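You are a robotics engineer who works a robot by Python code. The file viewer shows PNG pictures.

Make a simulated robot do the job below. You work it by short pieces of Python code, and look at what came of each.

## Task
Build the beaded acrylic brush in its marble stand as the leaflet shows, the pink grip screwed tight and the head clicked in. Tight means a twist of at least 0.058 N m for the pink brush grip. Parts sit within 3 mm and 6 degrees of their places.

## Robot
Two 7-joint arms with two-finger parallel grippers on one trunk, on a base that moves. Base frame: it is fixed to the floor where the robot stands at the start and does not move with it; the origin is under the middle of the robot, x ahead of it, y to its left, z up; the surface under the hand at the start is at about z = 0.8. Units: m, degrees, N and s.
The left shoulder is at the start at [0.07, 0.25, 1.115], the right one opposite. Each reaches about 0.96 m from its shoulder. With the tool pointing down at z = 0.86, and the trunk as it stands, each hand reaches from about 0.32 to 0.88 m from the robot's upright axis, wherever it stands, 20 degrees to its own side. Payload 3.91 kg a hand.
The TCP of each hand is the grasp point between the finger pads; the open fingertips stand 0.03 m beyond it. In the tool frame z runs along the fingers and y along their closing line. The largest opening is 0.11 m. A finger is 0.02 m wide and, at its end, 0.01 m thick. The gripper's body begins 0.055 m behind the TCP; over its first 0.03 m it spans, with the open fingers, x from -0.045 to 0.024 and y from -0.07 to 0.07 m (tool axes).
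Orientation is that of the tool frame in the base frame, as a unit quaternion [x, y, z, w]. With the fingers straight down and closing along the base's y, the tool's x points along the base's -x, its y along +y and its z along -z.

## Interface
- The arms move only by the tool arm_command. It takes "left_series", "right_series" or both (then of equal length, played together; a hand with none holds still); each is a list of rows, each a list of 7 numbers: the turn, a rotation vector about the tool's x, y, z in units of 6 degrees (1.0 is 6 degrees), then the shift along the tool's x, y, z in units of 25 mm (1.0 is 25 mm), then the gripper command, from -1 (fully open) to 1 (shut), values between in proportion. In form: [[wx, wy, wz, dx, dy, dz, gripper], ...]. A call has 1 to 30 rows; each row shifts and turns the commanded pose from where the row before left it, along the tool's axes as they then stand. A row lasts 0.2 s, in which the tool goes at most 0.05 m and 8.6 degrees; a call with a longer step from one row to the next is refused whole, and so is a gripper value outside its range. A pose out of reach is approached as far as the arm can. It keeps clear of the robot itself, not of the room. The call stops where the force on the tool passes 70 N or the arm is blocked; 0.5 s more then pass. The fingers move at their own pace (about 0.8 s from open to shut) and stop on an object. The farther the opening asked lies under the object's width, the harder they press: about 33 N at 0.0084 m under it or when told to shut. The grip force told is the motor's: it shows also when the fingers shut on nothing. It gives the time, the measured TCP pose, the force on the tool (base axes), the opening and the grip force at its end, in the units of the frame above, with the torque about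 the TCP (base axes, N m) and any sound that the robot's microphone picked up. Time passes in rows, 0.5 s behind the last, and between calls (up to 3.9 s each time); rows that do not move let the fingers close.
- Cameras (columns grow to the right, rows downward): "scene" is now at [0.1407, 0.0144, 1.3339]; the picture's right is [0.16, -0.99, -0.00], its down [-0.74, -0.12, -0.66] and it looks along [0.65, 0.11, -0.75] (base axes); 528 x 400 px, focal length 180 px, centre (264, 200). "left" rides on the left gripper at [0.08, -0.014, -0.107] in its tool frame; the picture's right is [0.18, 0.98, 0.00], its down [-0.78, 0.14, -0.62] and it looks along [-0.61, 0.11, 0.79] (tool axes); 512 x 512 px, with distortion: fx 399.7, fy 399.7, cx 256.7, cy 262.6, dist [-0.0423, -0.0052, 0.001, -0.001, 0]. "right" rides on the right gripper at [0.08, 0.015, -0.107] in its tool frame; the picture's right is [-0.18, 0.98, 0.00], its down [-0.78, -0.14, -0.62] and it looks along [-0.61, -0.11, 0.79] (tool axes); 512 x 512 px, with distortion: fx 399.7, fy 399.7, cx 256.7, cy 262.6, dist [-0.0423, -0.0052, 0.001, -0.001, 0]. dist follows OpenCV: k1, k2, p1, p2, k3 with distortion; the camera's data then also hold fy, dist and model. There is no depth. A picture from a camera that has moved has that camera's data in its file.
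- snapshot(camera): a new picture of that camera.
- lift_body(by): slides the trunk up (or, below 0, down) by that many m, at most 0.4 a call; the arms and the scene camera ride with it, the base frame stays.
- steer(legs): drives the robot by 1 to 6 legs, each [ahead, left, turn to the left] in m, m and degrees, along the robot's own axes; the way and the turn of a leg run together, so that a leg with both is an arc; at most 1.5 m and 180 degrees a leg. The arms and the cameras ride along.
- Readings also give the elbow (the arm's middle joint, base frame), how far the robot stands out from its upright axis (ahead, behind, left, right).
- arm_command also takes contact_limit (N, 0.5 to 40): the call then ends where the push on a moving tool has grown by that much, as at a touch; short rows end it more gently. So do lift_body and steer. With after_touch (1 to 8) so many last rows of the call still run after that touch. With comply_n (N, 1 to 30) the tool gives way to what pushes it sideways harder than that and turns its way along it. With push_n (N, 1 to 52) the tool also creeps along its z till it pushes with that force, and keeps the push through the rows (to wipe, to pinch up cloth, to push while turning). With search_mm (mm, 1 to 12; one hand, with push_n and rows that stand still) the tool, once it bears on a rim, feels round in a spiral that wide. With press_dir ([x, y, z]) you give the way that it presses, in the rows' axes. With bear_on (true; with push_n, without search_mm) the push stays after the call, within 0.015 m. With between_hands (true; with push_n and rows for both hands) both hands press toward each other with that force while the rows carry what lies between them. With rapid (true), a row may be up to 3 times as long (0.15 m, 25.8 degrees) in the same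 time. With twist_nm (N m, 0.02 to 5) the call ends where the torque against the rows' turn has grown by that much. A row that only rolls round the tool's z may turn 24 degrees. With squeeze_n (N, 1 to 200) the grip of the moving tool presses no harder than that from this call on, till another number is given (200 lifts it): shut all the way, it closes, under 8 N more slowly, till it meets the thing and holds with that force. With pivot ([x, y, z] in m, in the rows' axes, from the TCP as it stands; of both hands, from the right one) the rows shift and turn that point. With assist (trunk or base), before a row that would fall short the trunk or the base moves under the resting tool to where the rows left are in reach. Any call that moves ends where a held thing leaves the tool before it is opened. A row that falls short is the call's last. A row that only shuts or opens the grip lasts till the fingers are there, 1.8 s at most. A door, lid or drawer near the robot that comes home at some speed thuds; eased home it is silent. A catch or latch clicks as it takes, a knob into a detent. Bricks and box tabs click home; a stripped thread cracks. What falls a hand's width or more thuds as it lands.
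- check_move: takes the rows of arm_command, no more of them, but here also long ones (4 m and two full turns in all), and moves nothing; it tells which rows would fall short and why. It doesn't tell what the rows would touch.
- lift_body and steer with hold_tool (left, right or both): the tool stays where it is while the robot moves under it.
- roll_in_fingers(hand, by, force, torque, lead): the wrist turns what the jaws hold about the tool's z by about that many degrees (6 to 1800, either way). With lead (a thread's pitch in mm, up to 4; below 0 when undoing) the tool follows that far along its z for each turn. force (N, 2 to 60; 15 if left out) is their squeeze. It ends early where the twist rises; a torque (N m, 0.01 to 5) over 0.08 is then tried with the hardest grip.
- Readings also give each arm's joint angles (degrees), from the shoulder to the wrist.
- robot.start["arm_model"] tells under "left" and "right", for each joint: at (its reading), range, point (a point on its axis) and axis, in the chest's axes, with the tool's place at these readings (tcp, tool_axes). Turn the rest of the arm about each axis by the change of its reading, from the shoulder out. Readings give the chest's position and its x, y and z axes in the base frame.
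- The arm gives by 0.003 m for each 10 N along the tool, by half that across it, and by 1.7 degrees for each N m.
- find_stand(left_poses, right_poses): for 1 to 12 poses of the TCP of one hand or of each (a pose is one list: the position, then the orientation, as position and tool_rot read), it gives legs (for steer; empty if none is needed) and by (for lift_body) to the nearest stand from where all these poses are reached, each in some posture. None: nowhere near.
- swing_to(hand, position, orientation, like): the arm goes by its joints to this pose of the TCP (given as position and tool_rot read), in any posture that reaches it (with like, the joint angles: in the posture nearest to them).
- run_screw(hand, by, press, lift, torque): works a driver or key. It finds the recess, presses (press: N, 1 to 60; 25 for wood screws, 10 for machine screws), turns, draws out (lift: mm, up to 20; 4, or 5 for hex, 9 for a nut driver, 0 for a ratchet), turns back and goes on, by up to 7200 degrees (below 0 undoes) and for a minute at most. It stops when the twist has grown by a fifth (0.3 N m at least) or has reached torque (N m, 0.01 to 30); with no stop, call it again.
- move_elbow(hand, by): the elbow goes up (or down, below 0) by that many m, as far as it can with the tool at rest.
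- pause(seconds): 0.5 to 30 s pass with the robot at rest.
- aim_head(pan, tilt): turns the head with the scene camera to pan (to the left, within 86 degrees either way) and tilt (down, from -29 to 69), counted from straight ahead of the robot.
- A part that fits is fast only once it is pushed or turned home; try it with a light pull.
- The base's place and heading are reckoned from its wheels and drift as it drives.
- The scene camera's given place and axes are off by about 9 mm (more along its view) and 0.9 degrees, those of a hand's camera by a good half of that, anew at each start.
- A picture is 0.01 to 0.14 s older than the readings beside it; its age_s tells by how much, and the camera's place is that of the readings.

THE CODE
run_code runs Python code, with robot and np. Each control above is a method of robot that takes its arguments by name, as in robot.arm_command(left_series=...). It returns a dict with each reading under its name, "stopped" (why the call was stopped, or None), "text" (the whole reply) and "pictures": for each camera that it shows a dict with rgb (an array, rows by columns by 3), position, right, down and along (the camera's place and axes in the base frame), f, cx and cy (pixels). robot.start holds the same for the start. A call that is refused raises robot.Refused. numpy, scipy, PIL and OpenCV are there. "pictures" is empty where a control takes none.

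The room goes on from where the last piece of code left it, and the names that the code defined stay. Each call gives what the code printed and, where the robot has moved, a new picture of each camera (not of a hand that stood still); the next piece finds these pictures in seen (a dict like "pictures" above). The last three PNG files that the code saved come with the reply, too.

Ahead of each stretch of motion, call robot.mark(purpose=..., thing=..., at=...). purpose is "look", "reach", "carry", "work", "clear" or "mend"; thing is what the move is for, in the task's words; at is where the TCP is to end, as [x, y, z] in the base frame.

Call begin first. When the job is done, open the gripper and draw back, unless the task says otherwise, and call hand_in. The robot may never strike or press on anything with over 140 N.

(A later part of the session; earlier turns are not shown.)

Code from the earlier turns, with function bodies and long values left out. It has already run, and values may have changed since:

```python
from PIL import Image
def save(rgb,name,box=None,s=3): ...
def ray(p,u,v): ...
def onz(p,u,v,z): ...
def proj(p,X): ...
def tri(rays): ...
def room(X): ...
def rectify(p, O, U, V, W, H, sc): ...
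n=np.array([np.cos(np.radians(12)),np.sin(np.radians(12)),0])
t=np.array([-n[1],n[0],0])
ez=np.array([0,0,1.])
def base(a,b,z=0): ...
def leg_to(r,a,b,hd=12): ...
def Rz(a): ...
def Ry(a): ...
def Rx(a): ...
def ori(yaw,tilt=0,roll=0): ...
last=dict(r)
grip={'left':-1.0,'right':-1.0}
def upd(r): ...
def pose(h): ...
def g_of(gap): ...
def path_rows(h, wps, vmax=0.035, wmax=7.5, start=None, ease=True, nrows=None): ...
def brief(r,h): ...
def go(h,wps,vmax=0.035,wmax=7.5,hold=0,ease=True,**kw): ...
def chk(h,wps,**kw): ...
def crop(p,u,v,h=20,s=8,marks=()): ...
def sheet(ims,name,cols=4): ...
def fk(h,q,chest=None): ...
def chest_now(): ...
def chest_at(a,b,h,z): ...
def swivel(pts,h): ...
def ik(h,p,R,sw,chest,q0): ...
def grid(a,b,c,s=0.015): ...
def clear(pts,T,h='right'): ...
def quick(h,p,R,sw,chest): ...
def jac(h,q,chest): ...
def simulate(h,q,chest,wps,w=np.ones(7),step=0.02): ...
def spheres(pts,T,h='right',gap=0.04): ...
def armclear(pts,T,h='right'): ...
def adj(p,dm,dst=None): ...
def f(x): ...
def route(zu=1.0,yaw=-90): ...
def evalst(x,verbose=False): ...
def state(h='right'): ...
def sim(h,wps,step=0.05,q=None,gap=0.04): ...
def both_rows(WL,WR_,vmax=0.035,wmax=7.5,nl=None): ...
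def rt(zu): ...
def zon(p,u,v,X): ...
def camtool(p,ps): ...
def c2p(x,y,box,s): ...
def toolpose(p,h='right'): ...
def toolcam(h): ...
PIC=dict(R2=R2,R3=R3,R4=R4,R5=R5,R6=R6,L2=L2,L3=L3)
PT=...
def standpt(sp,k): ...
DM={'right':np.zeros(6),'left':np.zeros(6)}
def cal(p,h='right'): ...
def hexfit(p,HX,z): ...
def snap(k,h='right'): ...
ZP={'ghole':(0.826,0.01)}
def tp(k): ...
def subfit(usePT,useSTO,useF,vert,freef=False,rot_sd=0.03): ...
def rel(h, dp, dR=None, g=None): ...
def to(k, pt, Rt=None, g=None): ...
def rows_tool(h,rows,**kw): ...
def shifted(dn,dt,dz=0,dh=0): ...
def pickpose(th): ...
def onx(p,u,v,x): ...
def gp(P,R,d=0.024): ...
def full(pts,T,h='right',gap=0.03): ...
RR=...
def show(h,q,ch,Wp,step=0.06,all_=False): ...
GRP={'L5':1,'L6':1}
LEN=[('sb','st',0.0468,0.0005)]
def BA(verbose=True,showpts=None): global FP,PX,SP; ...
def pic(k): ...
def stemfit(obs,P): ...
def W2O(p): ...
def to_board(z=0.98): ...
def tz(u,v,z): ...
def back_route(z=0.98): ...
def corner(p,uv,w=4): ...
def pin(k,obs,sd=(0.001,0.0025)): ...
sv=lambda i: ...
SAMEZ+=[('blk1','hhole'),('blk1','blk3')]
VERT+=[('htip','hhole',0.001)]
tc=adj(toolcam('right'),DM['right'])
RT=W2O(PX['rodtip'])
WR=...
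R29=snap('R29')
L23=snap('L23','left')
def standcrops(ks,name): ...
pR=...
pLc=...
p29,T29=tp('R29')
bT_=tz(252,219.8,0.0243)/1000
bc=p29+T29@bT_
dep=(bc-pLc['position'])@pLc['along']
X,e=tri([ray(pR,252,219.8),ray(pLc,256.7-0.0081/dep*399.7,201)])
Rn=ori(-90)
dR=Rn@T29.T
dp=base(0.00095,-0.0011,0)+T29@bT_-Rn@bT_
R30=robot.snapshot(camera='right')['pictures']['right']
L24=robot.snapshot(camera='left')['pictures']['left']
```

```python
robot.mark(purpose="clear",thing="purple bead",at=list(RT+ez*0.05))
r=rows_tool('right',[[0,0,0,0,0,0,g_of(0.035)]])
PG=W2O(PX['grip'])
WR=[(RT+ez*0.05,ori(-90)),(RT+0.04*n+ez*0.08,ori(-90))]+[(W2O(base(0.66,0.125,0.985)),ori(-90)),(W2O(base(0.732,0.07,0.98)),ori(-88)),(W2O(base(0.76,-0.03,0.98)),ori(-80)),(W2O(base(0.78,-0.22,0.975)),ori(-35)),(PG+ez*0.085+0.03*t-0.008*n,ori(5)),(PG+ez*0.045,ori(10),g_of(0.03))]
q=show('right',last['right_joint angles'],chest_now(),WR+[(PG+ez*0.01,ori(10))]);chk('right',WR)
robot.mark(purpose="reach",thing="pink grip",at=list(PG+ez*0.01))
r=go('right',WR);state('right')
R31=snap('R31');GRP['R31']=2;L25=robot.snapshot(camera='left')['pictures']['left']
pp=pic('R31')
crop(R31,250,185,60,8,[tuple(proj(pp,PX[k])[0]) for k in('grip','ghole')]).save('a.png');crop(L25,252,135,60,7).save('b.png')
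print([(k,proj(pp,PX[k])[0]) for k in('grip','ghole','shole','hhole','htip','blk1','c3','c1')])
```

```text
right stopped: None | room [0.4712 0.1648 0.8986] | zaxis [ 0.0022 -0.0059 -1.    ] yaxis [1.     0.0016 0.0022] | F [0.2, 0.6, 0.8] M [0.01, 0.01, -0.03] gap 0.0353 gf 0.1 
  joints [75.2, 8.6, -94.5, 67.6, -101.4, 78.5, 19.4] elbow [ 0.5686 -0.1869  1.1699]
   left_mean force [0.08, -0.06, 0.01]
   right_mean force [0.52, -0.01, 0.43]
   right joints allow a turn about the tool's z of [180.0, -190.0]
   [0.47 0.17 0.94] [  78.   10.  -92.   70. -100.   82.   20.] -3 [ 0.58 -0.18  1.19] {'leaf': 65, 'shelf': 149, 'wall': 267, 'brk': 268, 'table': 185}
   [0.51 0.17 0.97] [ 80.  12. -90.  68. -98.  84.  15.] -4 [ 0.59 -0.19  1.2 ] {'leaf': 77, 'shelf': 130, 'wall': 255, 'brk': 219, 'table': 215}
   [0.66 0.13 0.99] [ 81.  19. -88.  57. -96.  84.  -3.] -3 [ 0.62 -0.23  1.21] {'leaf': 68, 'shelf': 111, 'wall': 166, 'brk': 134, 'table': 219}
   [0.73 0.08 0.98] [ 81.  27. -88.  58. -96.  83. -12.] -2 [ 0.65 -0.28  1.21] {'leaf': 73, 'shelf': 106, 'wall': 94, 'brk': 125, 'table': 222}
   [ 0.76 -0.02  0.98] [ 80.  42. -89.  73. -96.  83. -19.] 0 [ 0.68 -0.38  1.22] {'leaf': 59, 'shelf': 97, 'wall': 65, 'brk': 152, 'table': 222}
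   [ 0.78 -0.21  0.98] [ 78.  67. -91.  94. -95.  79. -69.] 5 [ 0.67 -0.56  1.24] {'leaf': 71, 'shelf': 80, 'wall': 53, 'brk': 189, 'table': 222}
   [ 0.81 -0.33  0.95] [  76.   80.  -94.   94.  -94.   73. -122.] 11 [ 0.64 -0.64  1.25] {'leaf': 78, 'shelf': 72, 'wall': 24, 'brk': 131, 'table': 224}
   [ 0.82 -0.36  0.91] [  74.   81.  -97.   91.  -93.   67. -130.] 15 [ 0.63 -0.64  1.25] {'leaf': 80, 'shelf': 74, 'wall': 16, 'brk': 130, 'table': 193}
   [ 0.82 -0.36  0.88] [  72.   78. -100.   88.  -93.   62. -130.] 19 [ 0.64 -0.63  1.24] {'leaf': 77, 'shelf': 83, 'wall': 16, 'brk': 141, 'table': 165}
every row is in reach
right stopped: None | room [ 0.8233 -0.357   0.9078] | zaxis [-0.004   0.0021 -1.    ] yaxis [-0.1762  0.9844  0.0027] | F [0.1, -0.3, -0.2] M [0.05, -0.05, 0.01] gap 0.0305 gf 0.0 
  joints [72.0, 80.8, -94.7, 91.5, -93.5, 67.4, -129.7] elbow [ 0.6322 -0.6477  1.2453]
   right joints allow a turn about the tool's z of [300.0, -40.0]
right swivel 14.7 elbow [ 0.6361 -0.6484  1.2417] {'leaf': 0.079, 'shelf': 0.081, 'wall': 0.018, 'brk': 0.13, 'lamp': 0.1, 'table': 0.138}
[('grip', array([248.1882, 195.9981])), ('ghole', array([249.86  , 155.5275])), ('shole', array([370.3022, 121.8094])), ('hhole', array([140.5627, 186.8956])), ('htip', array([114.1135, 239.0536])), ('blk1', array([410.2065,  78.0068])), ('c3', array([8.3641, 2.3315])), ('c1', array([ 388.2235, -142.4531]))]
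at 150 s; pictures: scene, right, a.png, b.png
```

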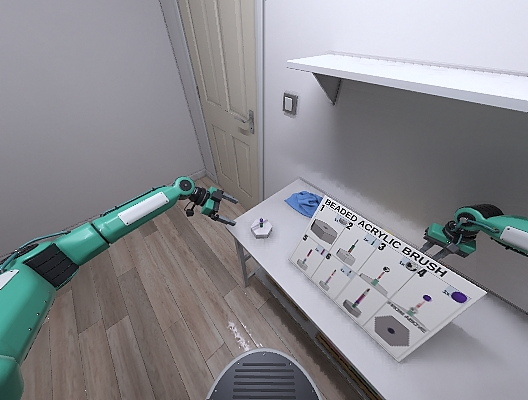

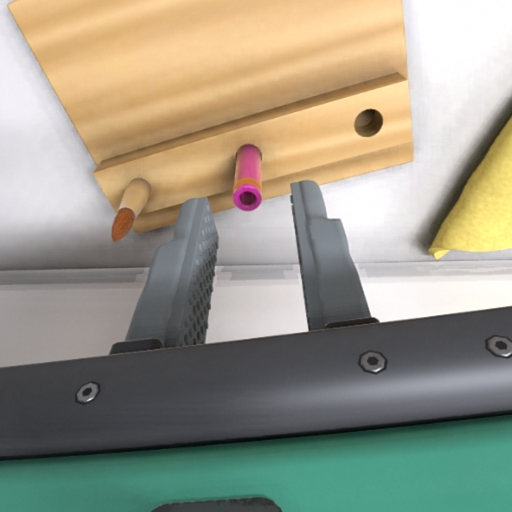

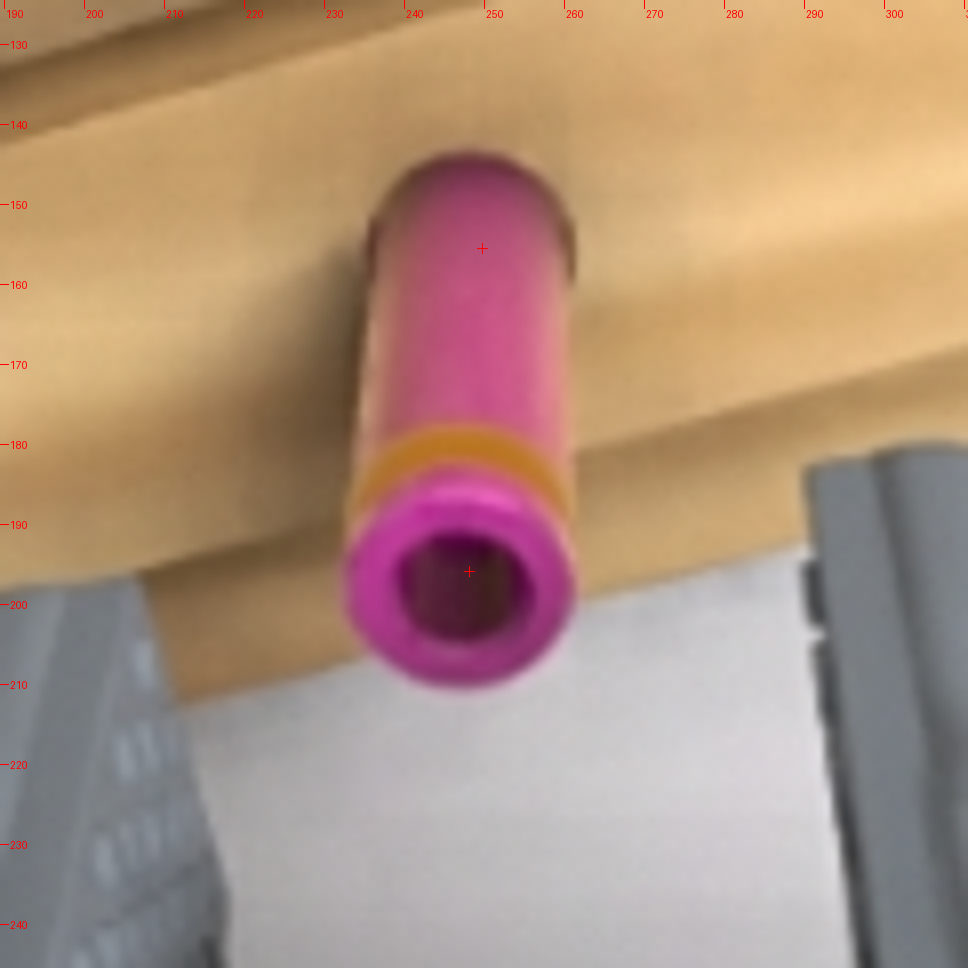

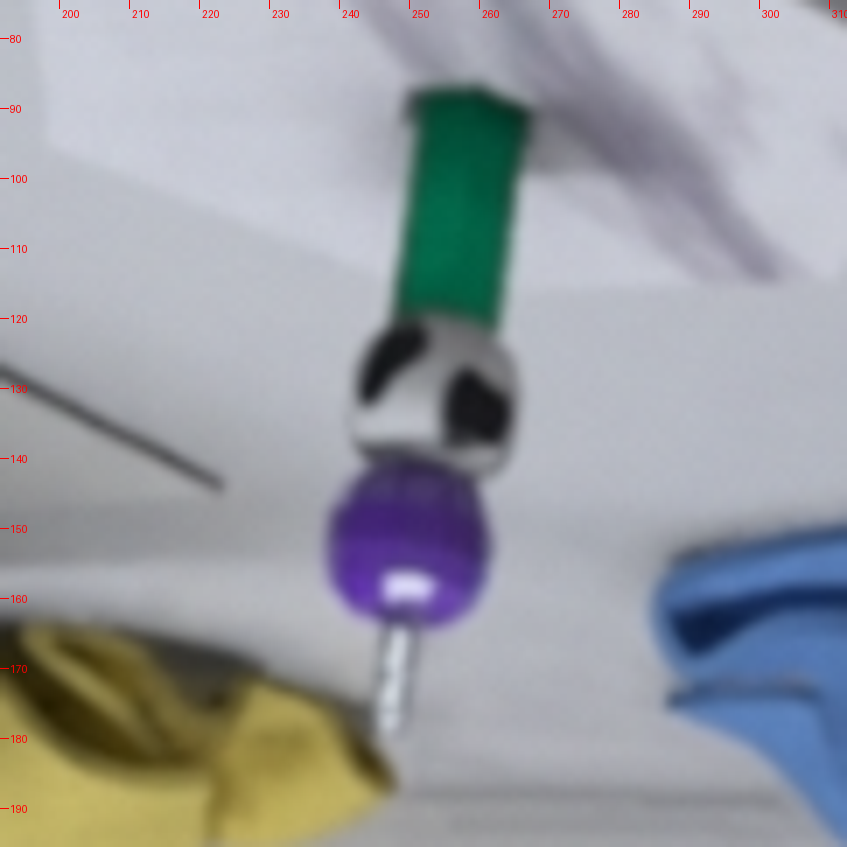

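```python
print(grip, pose('right'))
```

```text
{'left': -1, 'right': 0.4545454545454546} (array([ 0.8795, -0.178 ,  0.9078]), array([[-0.9262, -0.377 , -0.0043],
       [-0.377 ,  0.9262,  0.0012],
       [ 0.0035,  0.0027, -1.    ]]))
at 150 s; pictures: none, as the robot has not moved
```

```python
p=PIC['R31']
save(Image.fromarray(p['rgb'].astype(np.uint8)).resize((1024,1024),Image.BICUBIC),'r31') if True else None
print(PX.keys())
print(tc)
pp,RR=toolpose(p,'right');print(pp,room(pp),RR)
print(PG,room(PG))
```

```text
Traceback (most recent call last):
  File "code99", line 3, in <module>
    save(Image.fromarray(p['rgb'].astype(np.uint8)).resize((1024,1024),Image.BICUBIC),'r31') if True else None
    ~~~~^^^^^^^^^^^^^^^^^^^^^^^^^^^^^^^^^^^^^^^^^^^^^^^^^^^^^^^^^^^^^^^^^^^^^^^^^^^^^^^^^^^^
  File "code1", line 13, in save
    im.save(name)
    ~~~~~~~^^^^^^
ValueError: unknown file extension:
at 150 s; pictures: none, as the robot has not moved
```

```python
p=PIC['R31']
save(Image.fromarray(p['rgb'].astype(np.uint8)).resize((1024,1024),Image.BICUBIC),'r31.png')
print(PX.keys())
print(tc)
pp,RR=toolpose(p,'right');print(pp,room(pp),RR)
print(PG,room(PG))
save(crop(p,248,190,50,9),'r31c.png')
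```

```text
dict_keys(['baseback', 'silver', 'purple', 'c1', 'c2', 'c3', 'blk1', 'blk2', 'rod', 'hex', 'grip', 'shole', 'ghole', 'cl1', 'cl2', 'sb', 'st', 'sba', 'sta', 'rodtip', 'gtop', 'htip', 'hhole'])
{'position': array([ 0.078 ,  0.0162, -0.1056]), 'right': array([-0.1777,  0.9841,  0.0026]), 'down': array([-0.7785, -0.139 , -0.612 ]), 'along': array([-0.6019, -0.1107,  0.7908]), 'f': 399.7, 'cx': 256.7, 'cy': 262.6, 'fy': 399.7, 'dist': array([-0.0423, -0.0052,  0.001 , -0.001 ,  0.    ]), 'model': 'radial', 'age_s': 0.04, 'rgb': array([[[137, 133, 127],
        [138, 134, 128],
        [124, 119, 114],
        ...,
        [210, 203, 197],
        [209, 203, 196],
        [207, 203, 196]],

       [[137, 133, 126],
        [140, 135, 128],
        [134, 129, 123],
        ...,
        [209, 203, 196],
        [209, 204, 197],
        [208, 203, 196]],

       [[139, 135, 127],
        [140, 136, 128],
        [137, 133, 127],
        ...,
        [208, 203, 196],
        [208, 203, 195],
        [208, 204, 197]],

       ...,

       [[ 71, 144, 125],
        [ 72, 146, 126],
        [ 70, 143, 124],
        ...,
        [ 53, 100,  85],
        [ 53, 100,  84],
        [ 53,  99,  84]],

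       [[ 70, 144, 124],
        [ 70, 145, 125],
        [ 71, 144, 125],
        ...,
        [ 53, 100,  85],
        [ 53, 100,  84],
        [ 53, 100,  84]],

       [[ 70, 145, 124],
        [ 70, 145, 125],
        [ 71, 146, 127],
        ...,
        [ 51,  98,  84],
        [ 53, 100,  84],
        [ 55, 102,  85]]], shape=(512, 512, 3), dtype=uint8)}
[ 0.8799 -0.1783  0.9079] [ 0.8236 -0.3574  0.9079] [[-0.927  -0.3751 -0.0008]
 [-0.3751  0.927   0.0019]
 [ 0.0001  0.002  -1.    ]]
[ 0.8795 -0.1802  0.8667] [ 0.8228 -0.3591  0.8667]
at 150 s; pictures: none, as the robot has not moved
```

View /workdir/runs/start0/r31.png

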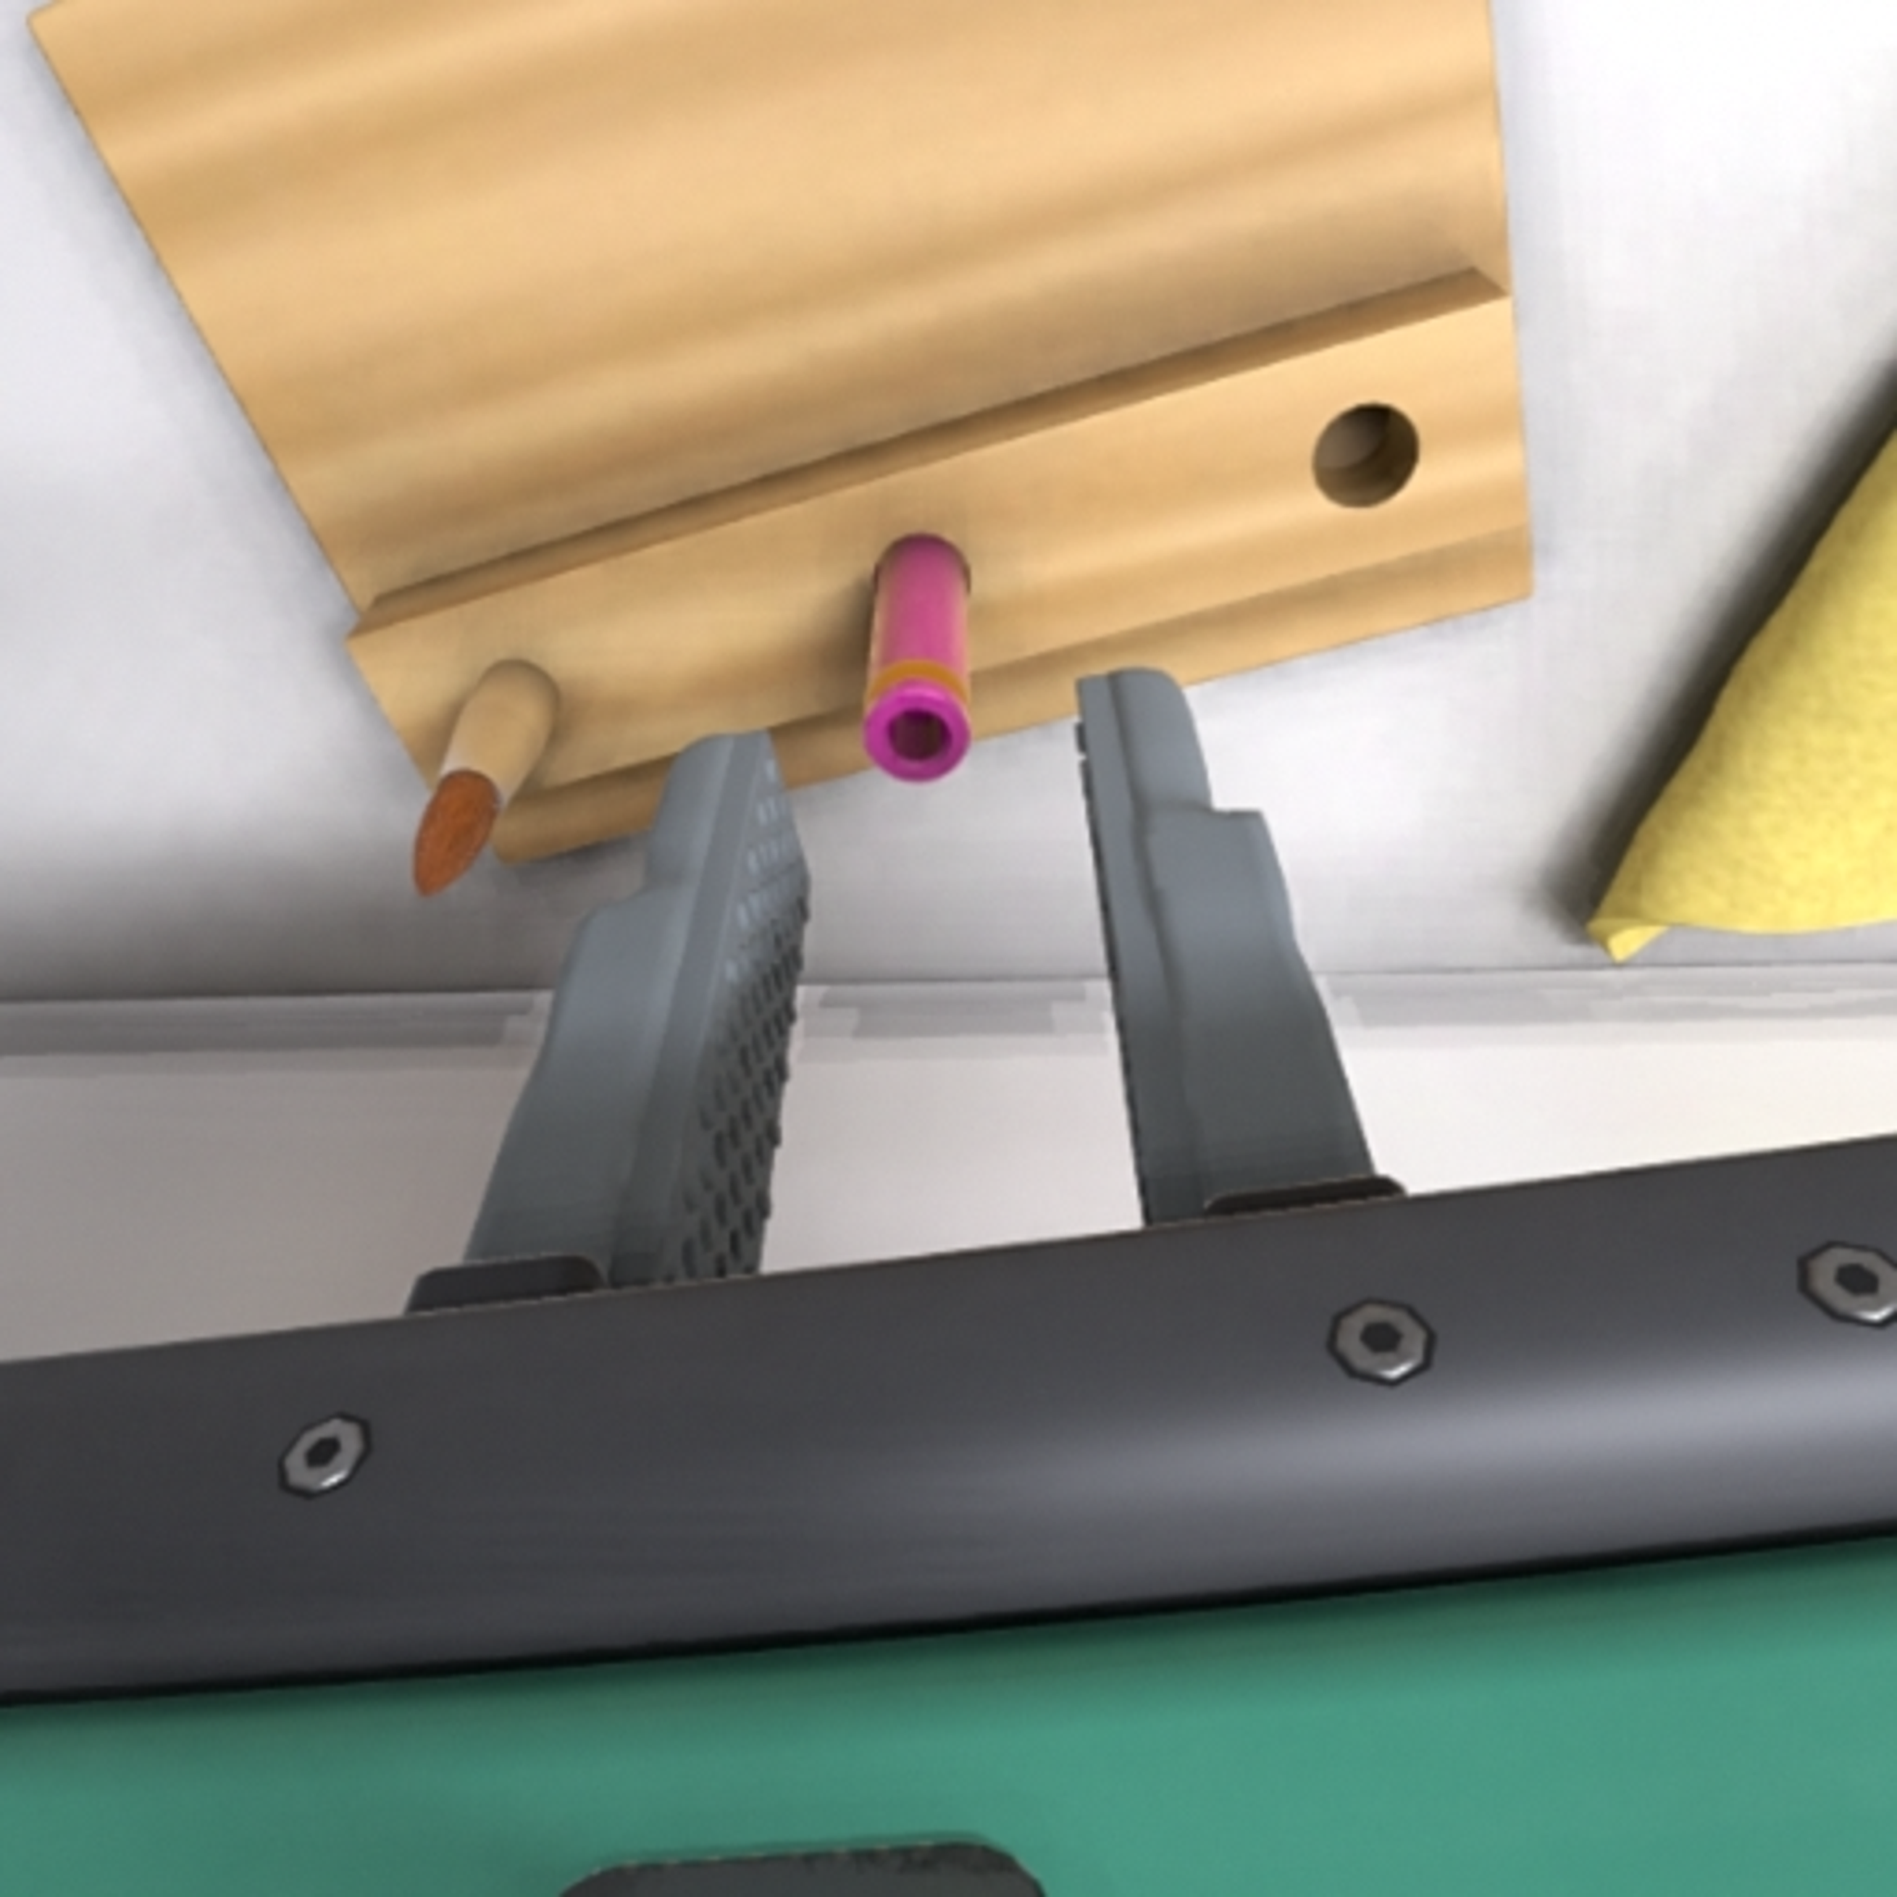

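View /workdir/runs/start0/r31c.png

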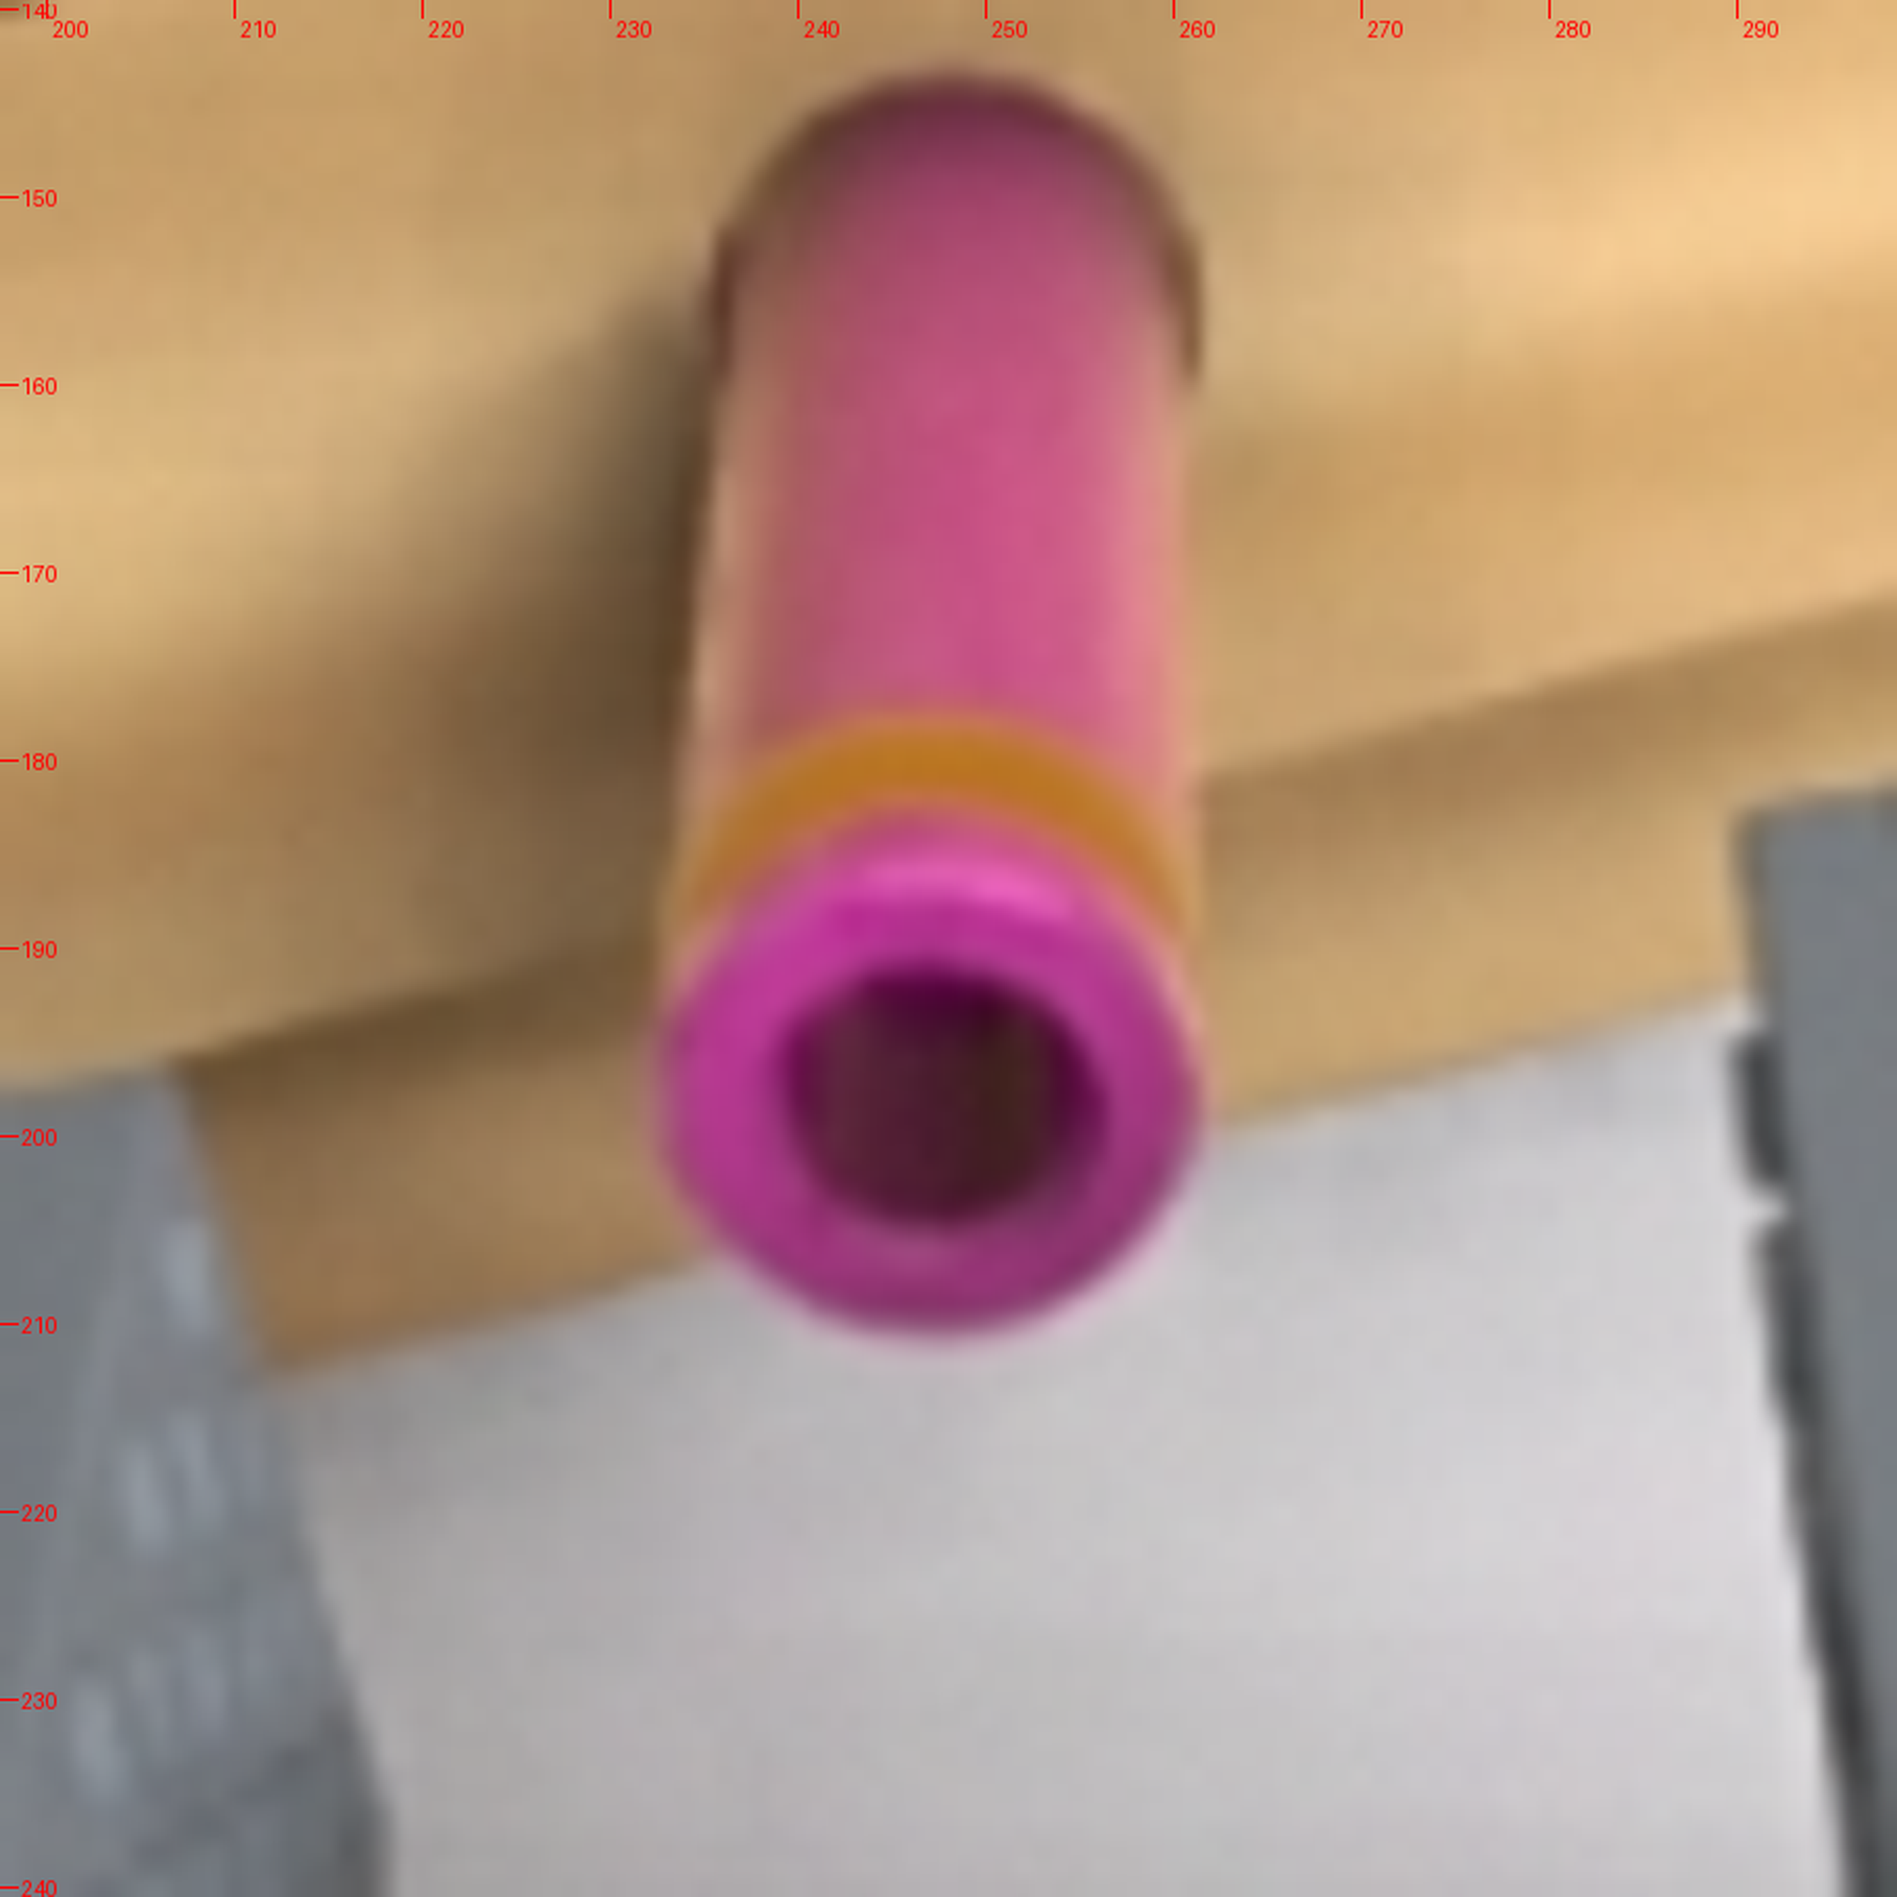

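```python
for z in (0.040,0.0412,0.0425): print(z,tz(247.0,197.8,z))
for z in (0.082,0.0839,0.086): print(z,tz(248.5,155.3,z))
print({k:room(v) for k,v in PX.items() if k in('grip','ghole','shole','hhole','htip','c3','blk1','blk2')})
pp=pic('R31')
for k in ('grip','ghole','shole','hhole','htip','c3','blk1','blk2','c1','c2'):
    print(k,proj(pp,PX[k])[0])
```

```text
0.04 [ 0.975  -2.1268 40.    ]
0.0412 [ 0.3398 -2.2779 41.2   ]
0.0425 [-0.3484 -2.4415 42.5   ]
0.082 [ 1.7911 -2.1459 82.    ]
0.0839 [ 1.0188 -2.3318 83.9   ]
0.086 [ 0.1652 -2.5371 86.    ]
{'c3': array([ 0.7561, -0.4751,  0.8068]), 'blk1': array([ 0.7873, -0.2957,  0.824 ]), 'blk2': array([ 0.816 , -0.2876,  0.824 ]), 'grip': array([ 0.8234, -0.3683,  0.8667]), 'shole': array([ 0.8071, -0.3107,  0.824 ]), 'ghole': array([ 0.8237, -0.3683,  0.8239]), 'htip': array([ 0.8397, -0.4258,  0.8732]), 'hhole': array([ 0.8401, -0.4259,  0.8243])}
grip [248.1882 195.9981]
ghole [249.86   155.5275]
shole [370.3022 121.8094]
hhole [140.5627 186.8956]
htip [114.1135 239.0536]
c3 [8.3641 2.3315]
blk1 [410.2065  78.0068]
blk2 [414.376  140.0064]
c1 [ 388.2235 -142.4531]
c2 [414.2639 159.4746]
at 150 s; pictures: none, as the robot has not moved
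```

```python
print(tz(206.5,196.5,0.03),tz(290,182.5,0.03))
p,R=pose('right')
q=last['right_joint angles']
show('right',q,chest_now(),[(p+R@np.array([0.0004,-0.0023,0.035]),R)])
robot.mark(purpose='reach',thing='pink grip',at=[float(v) for v in p+R@np.array([0.0004,-0.0023,0.035])])
g=grip['right']
r=rows_tool('right',[[0,0,0,0.4/25,-2.0/25,6/25,g],[0,0,0,0,-0.3/25,14/25,g],[0,0,0,0,0,11/25,g],[0,0,0,0,0,4/25,g]])
p=snap('R32');GRP['R32']=2
print(toolpose(p,'right'))
sheet([crop(p,256,220,90,5)],'a.png')
```

```text
[  9.5518 -15.9475  30.    ] [ 9.7579 16.1159 30.    ]
   [ 0.82 -0.36  0.87] [  70.   78.  -98.   88.  -93.   63. -130.] 18 [ 0.64 -0.63  1.23] {'leaf': 78, 'shelf': 89, 'wall': 15, 'brk': 141, 'table': 161}
right stopped: None | room [ 0.8226 -0.3613  0.8725] | zaxis [-0.004   0.0021 -1.    ] yaxis [-0.1762  0.9844  0.0027] | F [0.1, 0.0, -0.7] M [0.03, -0.01, 0.01] gap 0.0305 gf 0.1 
  joints [68.7, 79.1, -95.8, 89.2, -93.8, 63.0, -130.0] elbow [ 0.6354 -0.6409  1.2314]
   right joints allow a turn about the tool's z of [300.0, -40.0]
(array([ 0.8798, -0.1825,  0.8742]), array([[-0.9266, -0.3761, -0.0024],
       [-0.3761,  0.9266,  0.0009],
       [ 0.0019,  0.0017, -1.    ]]))
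at 152 s; pictures: scene, right, a.png
```

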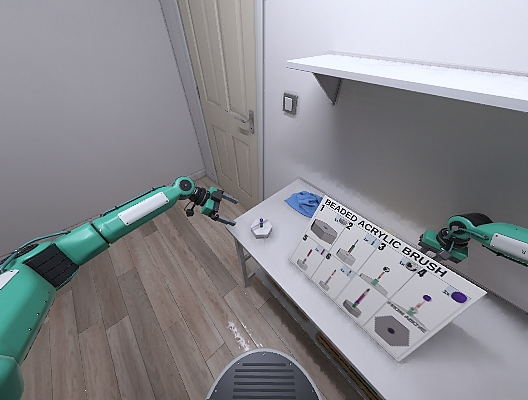

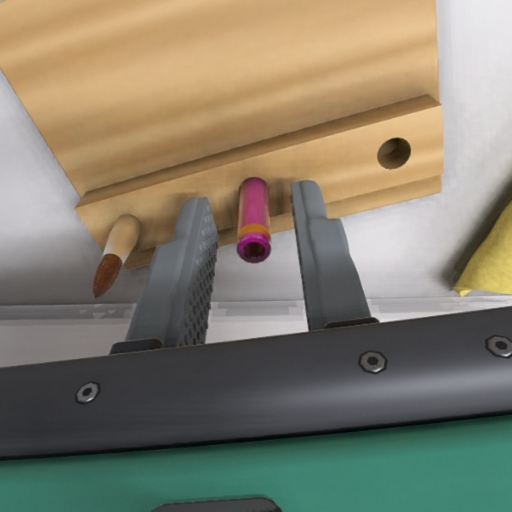

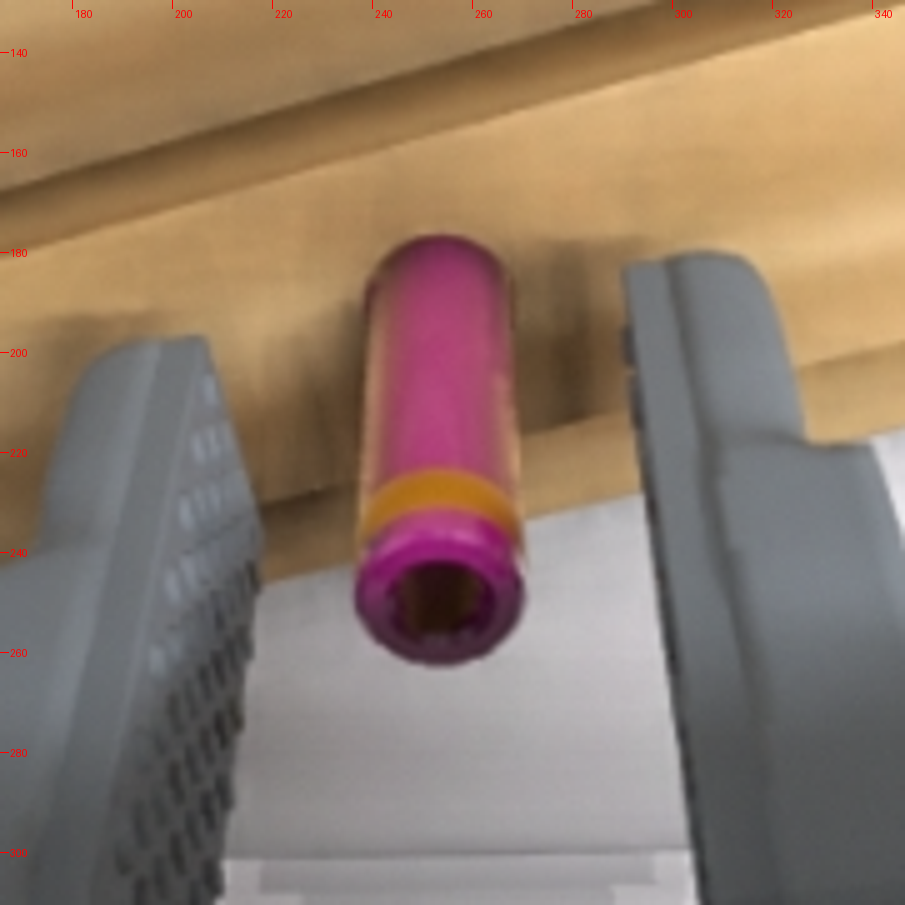

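```python
p1=PIC['R31'];p2=PIC['R32']
ims=[crop(p2,253,249,20,10),crop(p2,253,188,20,10),crop(p2,394,153,20,10),crop(p2,95,292,20,10),crop(p2,120,232,24,8),crop(p2,440,105,20,10),crop(p2,76,208,20,10),crop(p2,441,190,20,10)]
sheet(ims,'a.png',4)
ims=[crop(p1,247,197,20,10),crop(p1,248,155,20,10),crop(p1,368,122,20,10),crop(p1,115,238,20,10),crop(p1,138,190,24,8),crop(p1,407,80,20,10),crop(p1,94,173,20,10),crop(p1,413,160,20,10)]
sheet(ims,'b.png',4)
print(PT['grip'],PT['ghole'],PT['hhole'],PT['htip'],PT['shole'],VERT,SAMEZ,ZP,LEN)
```

```text
{'R6': (295.1, 260.7), 'R7': (270.6, 303.3), 'R18': (459, 285.5), 'R25': (423, 251), 'R21': (440.8, 254.3)} {'R7': (269, 253.5), 'R25': (394.5, 201.5), 'R21': (412, 204.5)} {'R25': (281, 238), 'R6': (311.5, 286)} {'R25': (285.9, 301.3), 'R6': (318, 330.5)} {'R7': (253.4, 160.7), 'R5': (315.6, 169.2), 'R8': (251.4, 191.3), 'R18': (392.2, 113.5), 'R21': (379.8, 97)} [('rod', 'hex', 0.0007), ('hex', 'shole', 0.0005), ('grip', 'ghole', 0.0008), ('htip', 'hhole', 0.001)] [('c1', 'c2'), ('c1', 'c3'), ('blk1', 'blk2'), ('blk1', 'shole'), ('blk1', 'ghole'), ('blk1', 'hhole')] {'ghole': (0.826, 0.01), 'c1': (0.8068, 0.001)} [('sb', 'st', 0.0468, 0.0005)]
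at 152 s; pictures: a.png, b.png
```

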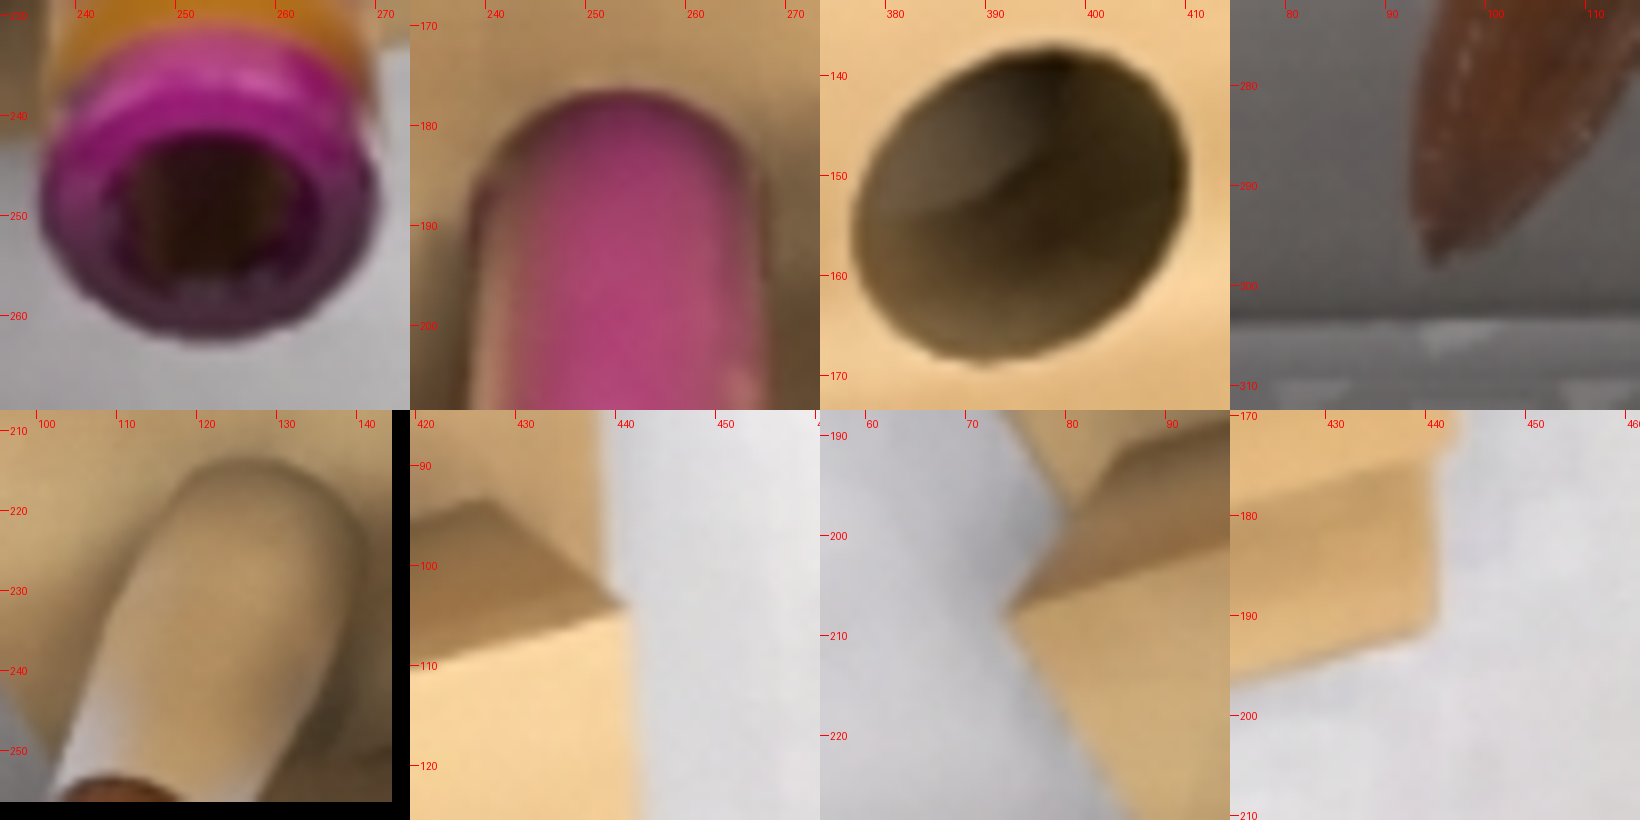

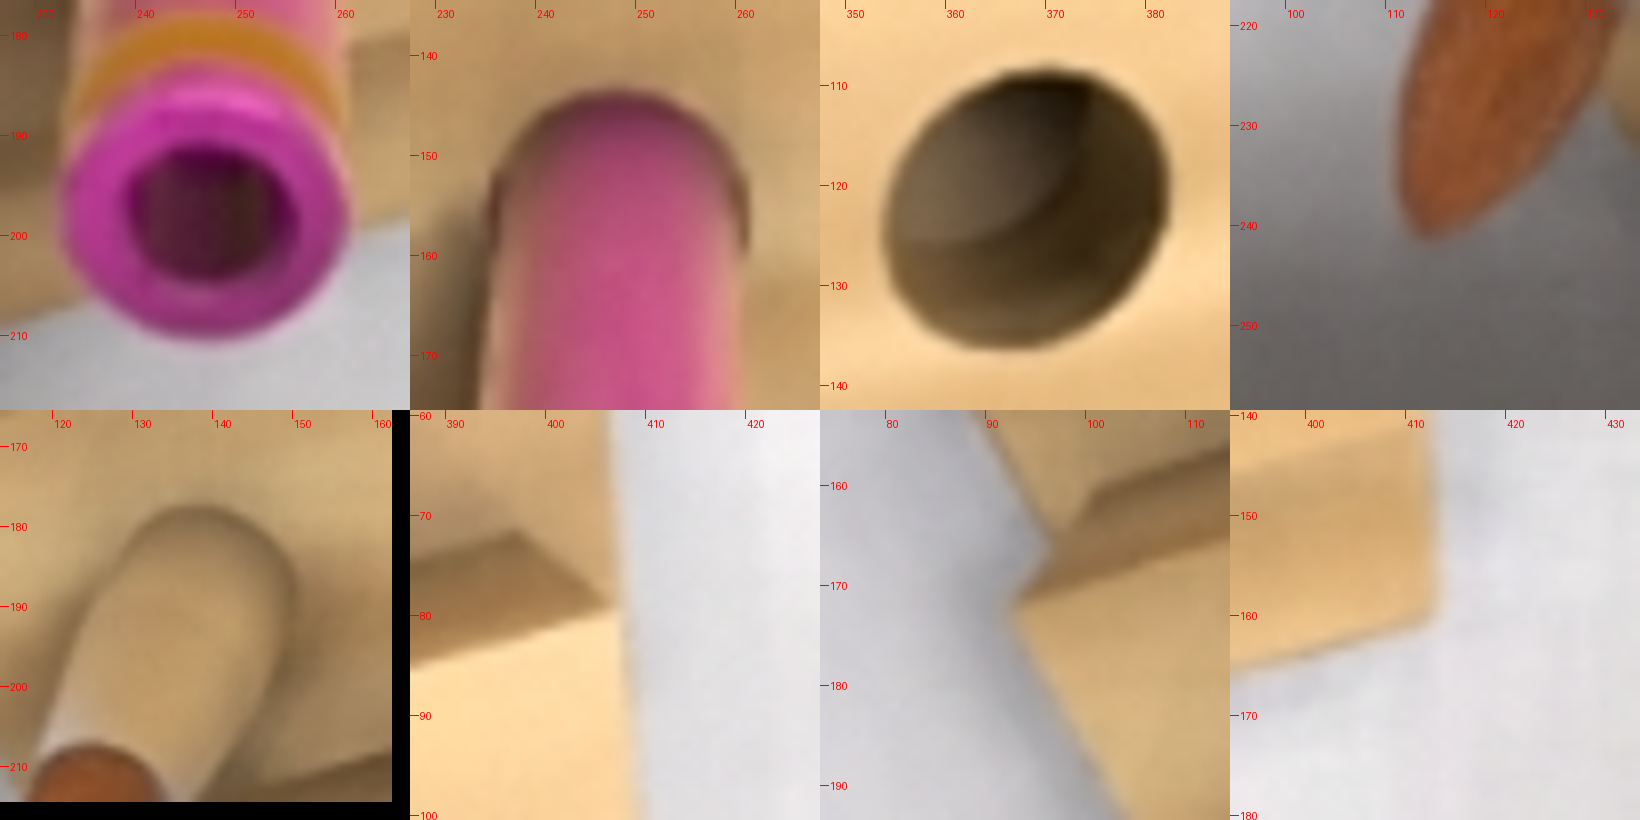

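```python
obs={'R31':dict(grip=(247.2,197.8),ghole=(248.3,155.2),shole=(368.2,122.3),blk1=(407.8,79.4),blk3=(92.6,171.8),c2=(413.6,161.0)),
     'R32':dict(grip=(253.6,249.2),ghole=(253.6,188.8),shole=(393.6,153.0),blk1=(441.8,103.8),blk3=(73.8,207.6),c2=(441.6,191.6))}
for k,d in obs.items():
    for nm,uv in d.items(): PT.setdefault(nm,{})[k]=uv
SAMEZ.append(('blk1','blk3'))
import time;t0=time.time()
BA(showpts=['grip','ghole','shole','hhole','htip','blk1','blk3','rodtip'])
print(time.time()-t0)
tc=adj(toolcam('right'),DM['right'])
for k in('R31','R32'):
    p,R=tp(k);print(k,room(p),R[:,2],'grip top',R.T@(PX['grip']-p)*1000,'hole',R.T@(PX['ghole']-p)*1000)
```

```text
cost 253 dof 295 offsets {0: array([0., 0., 0.]), 1: array([ 0.0012, -0.0006,  0.004 ]), 2: array([ 0.0034, -0.0028, -0.007 ])}
right [ 2.4 -0.4  2.9] [ 0.12 -0.16 -0.16] sd [0.3 0.4 0.5] [0.1  0.1  0.07]
left [  2.5  -2.1 -12.6] [-0.13 -0.26  0.34] sd [0.3 0.4 0.5] [0.1  0.1  0.07]
stand [0.4749 0.1592 0.8307] [ 0.0496 21.2476  0.0316] sd [0.4064 0.3486 0.3922] finger [0.0008 0.0097 0.0302]
rms 0.3642361767605979 [(('L2', 4), array([-0.7,  1.1])), (('L3', 'h'), array([-0.2,  1.1])), (('R12', 5), array([0.6, 0.9])), (('L11', 'h'), array([1.9, 0.1])), (('c2', 'R18'), array([-0.1, -1.2])), (('grip', 'R32'), array([-0., -1.])), (('shole', 'R5'), array([-0.3, -1.4])), (('ghole', 'R25'), array([-0.1, -1. ])), (('ghole', 'R32'), array([0.1, 0.9])), (('hhole', 'R6'), array([ 0.1, -1.1]))]
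blk1 [ 0.7873 -0.2962  0.8232] [0.4 0.4 0.7]
grip [ 0.8235 -0.3687  0.8667] [0.4 0.5 0.6]
shole [ 0.8071 -0.3113  0.8232] [0.4 0.4 0.7]
ghole [ 0.8235 -0.3689  0.8231] [0.4 0.5 0.7]
rodtip [0.4748 0.1593 0.8935] [0.5 0.4 0.5]
htip [ 0.8398 -0.4263  0.873 ] [0.6 0.7 0.7]
hhole [ 0.8403 -0.4266  0.8236] [0.6 0.7 0.7]
blk3 [ 0.8312 -0.4497  0.8232] [0.6 0.8 0.7]
21.083866834640503
R31 [ 0.8235 -0.3665  0.9081] [-0.0011  0.0017 -1.    ] grip top [ 0.4047 -2.2425 41.3969] hole [ 0.3761 -2.5439 84.9408]
R32 [ 0.8226 -0.3694  0.8734] [-0.0026  0.003  -1.    ] grip top [-1.0096  0.5743  6.6879] hole [-1.0815  0.1968 50.2312]
at 152 s; pictures: none, as the robot has not moved
```

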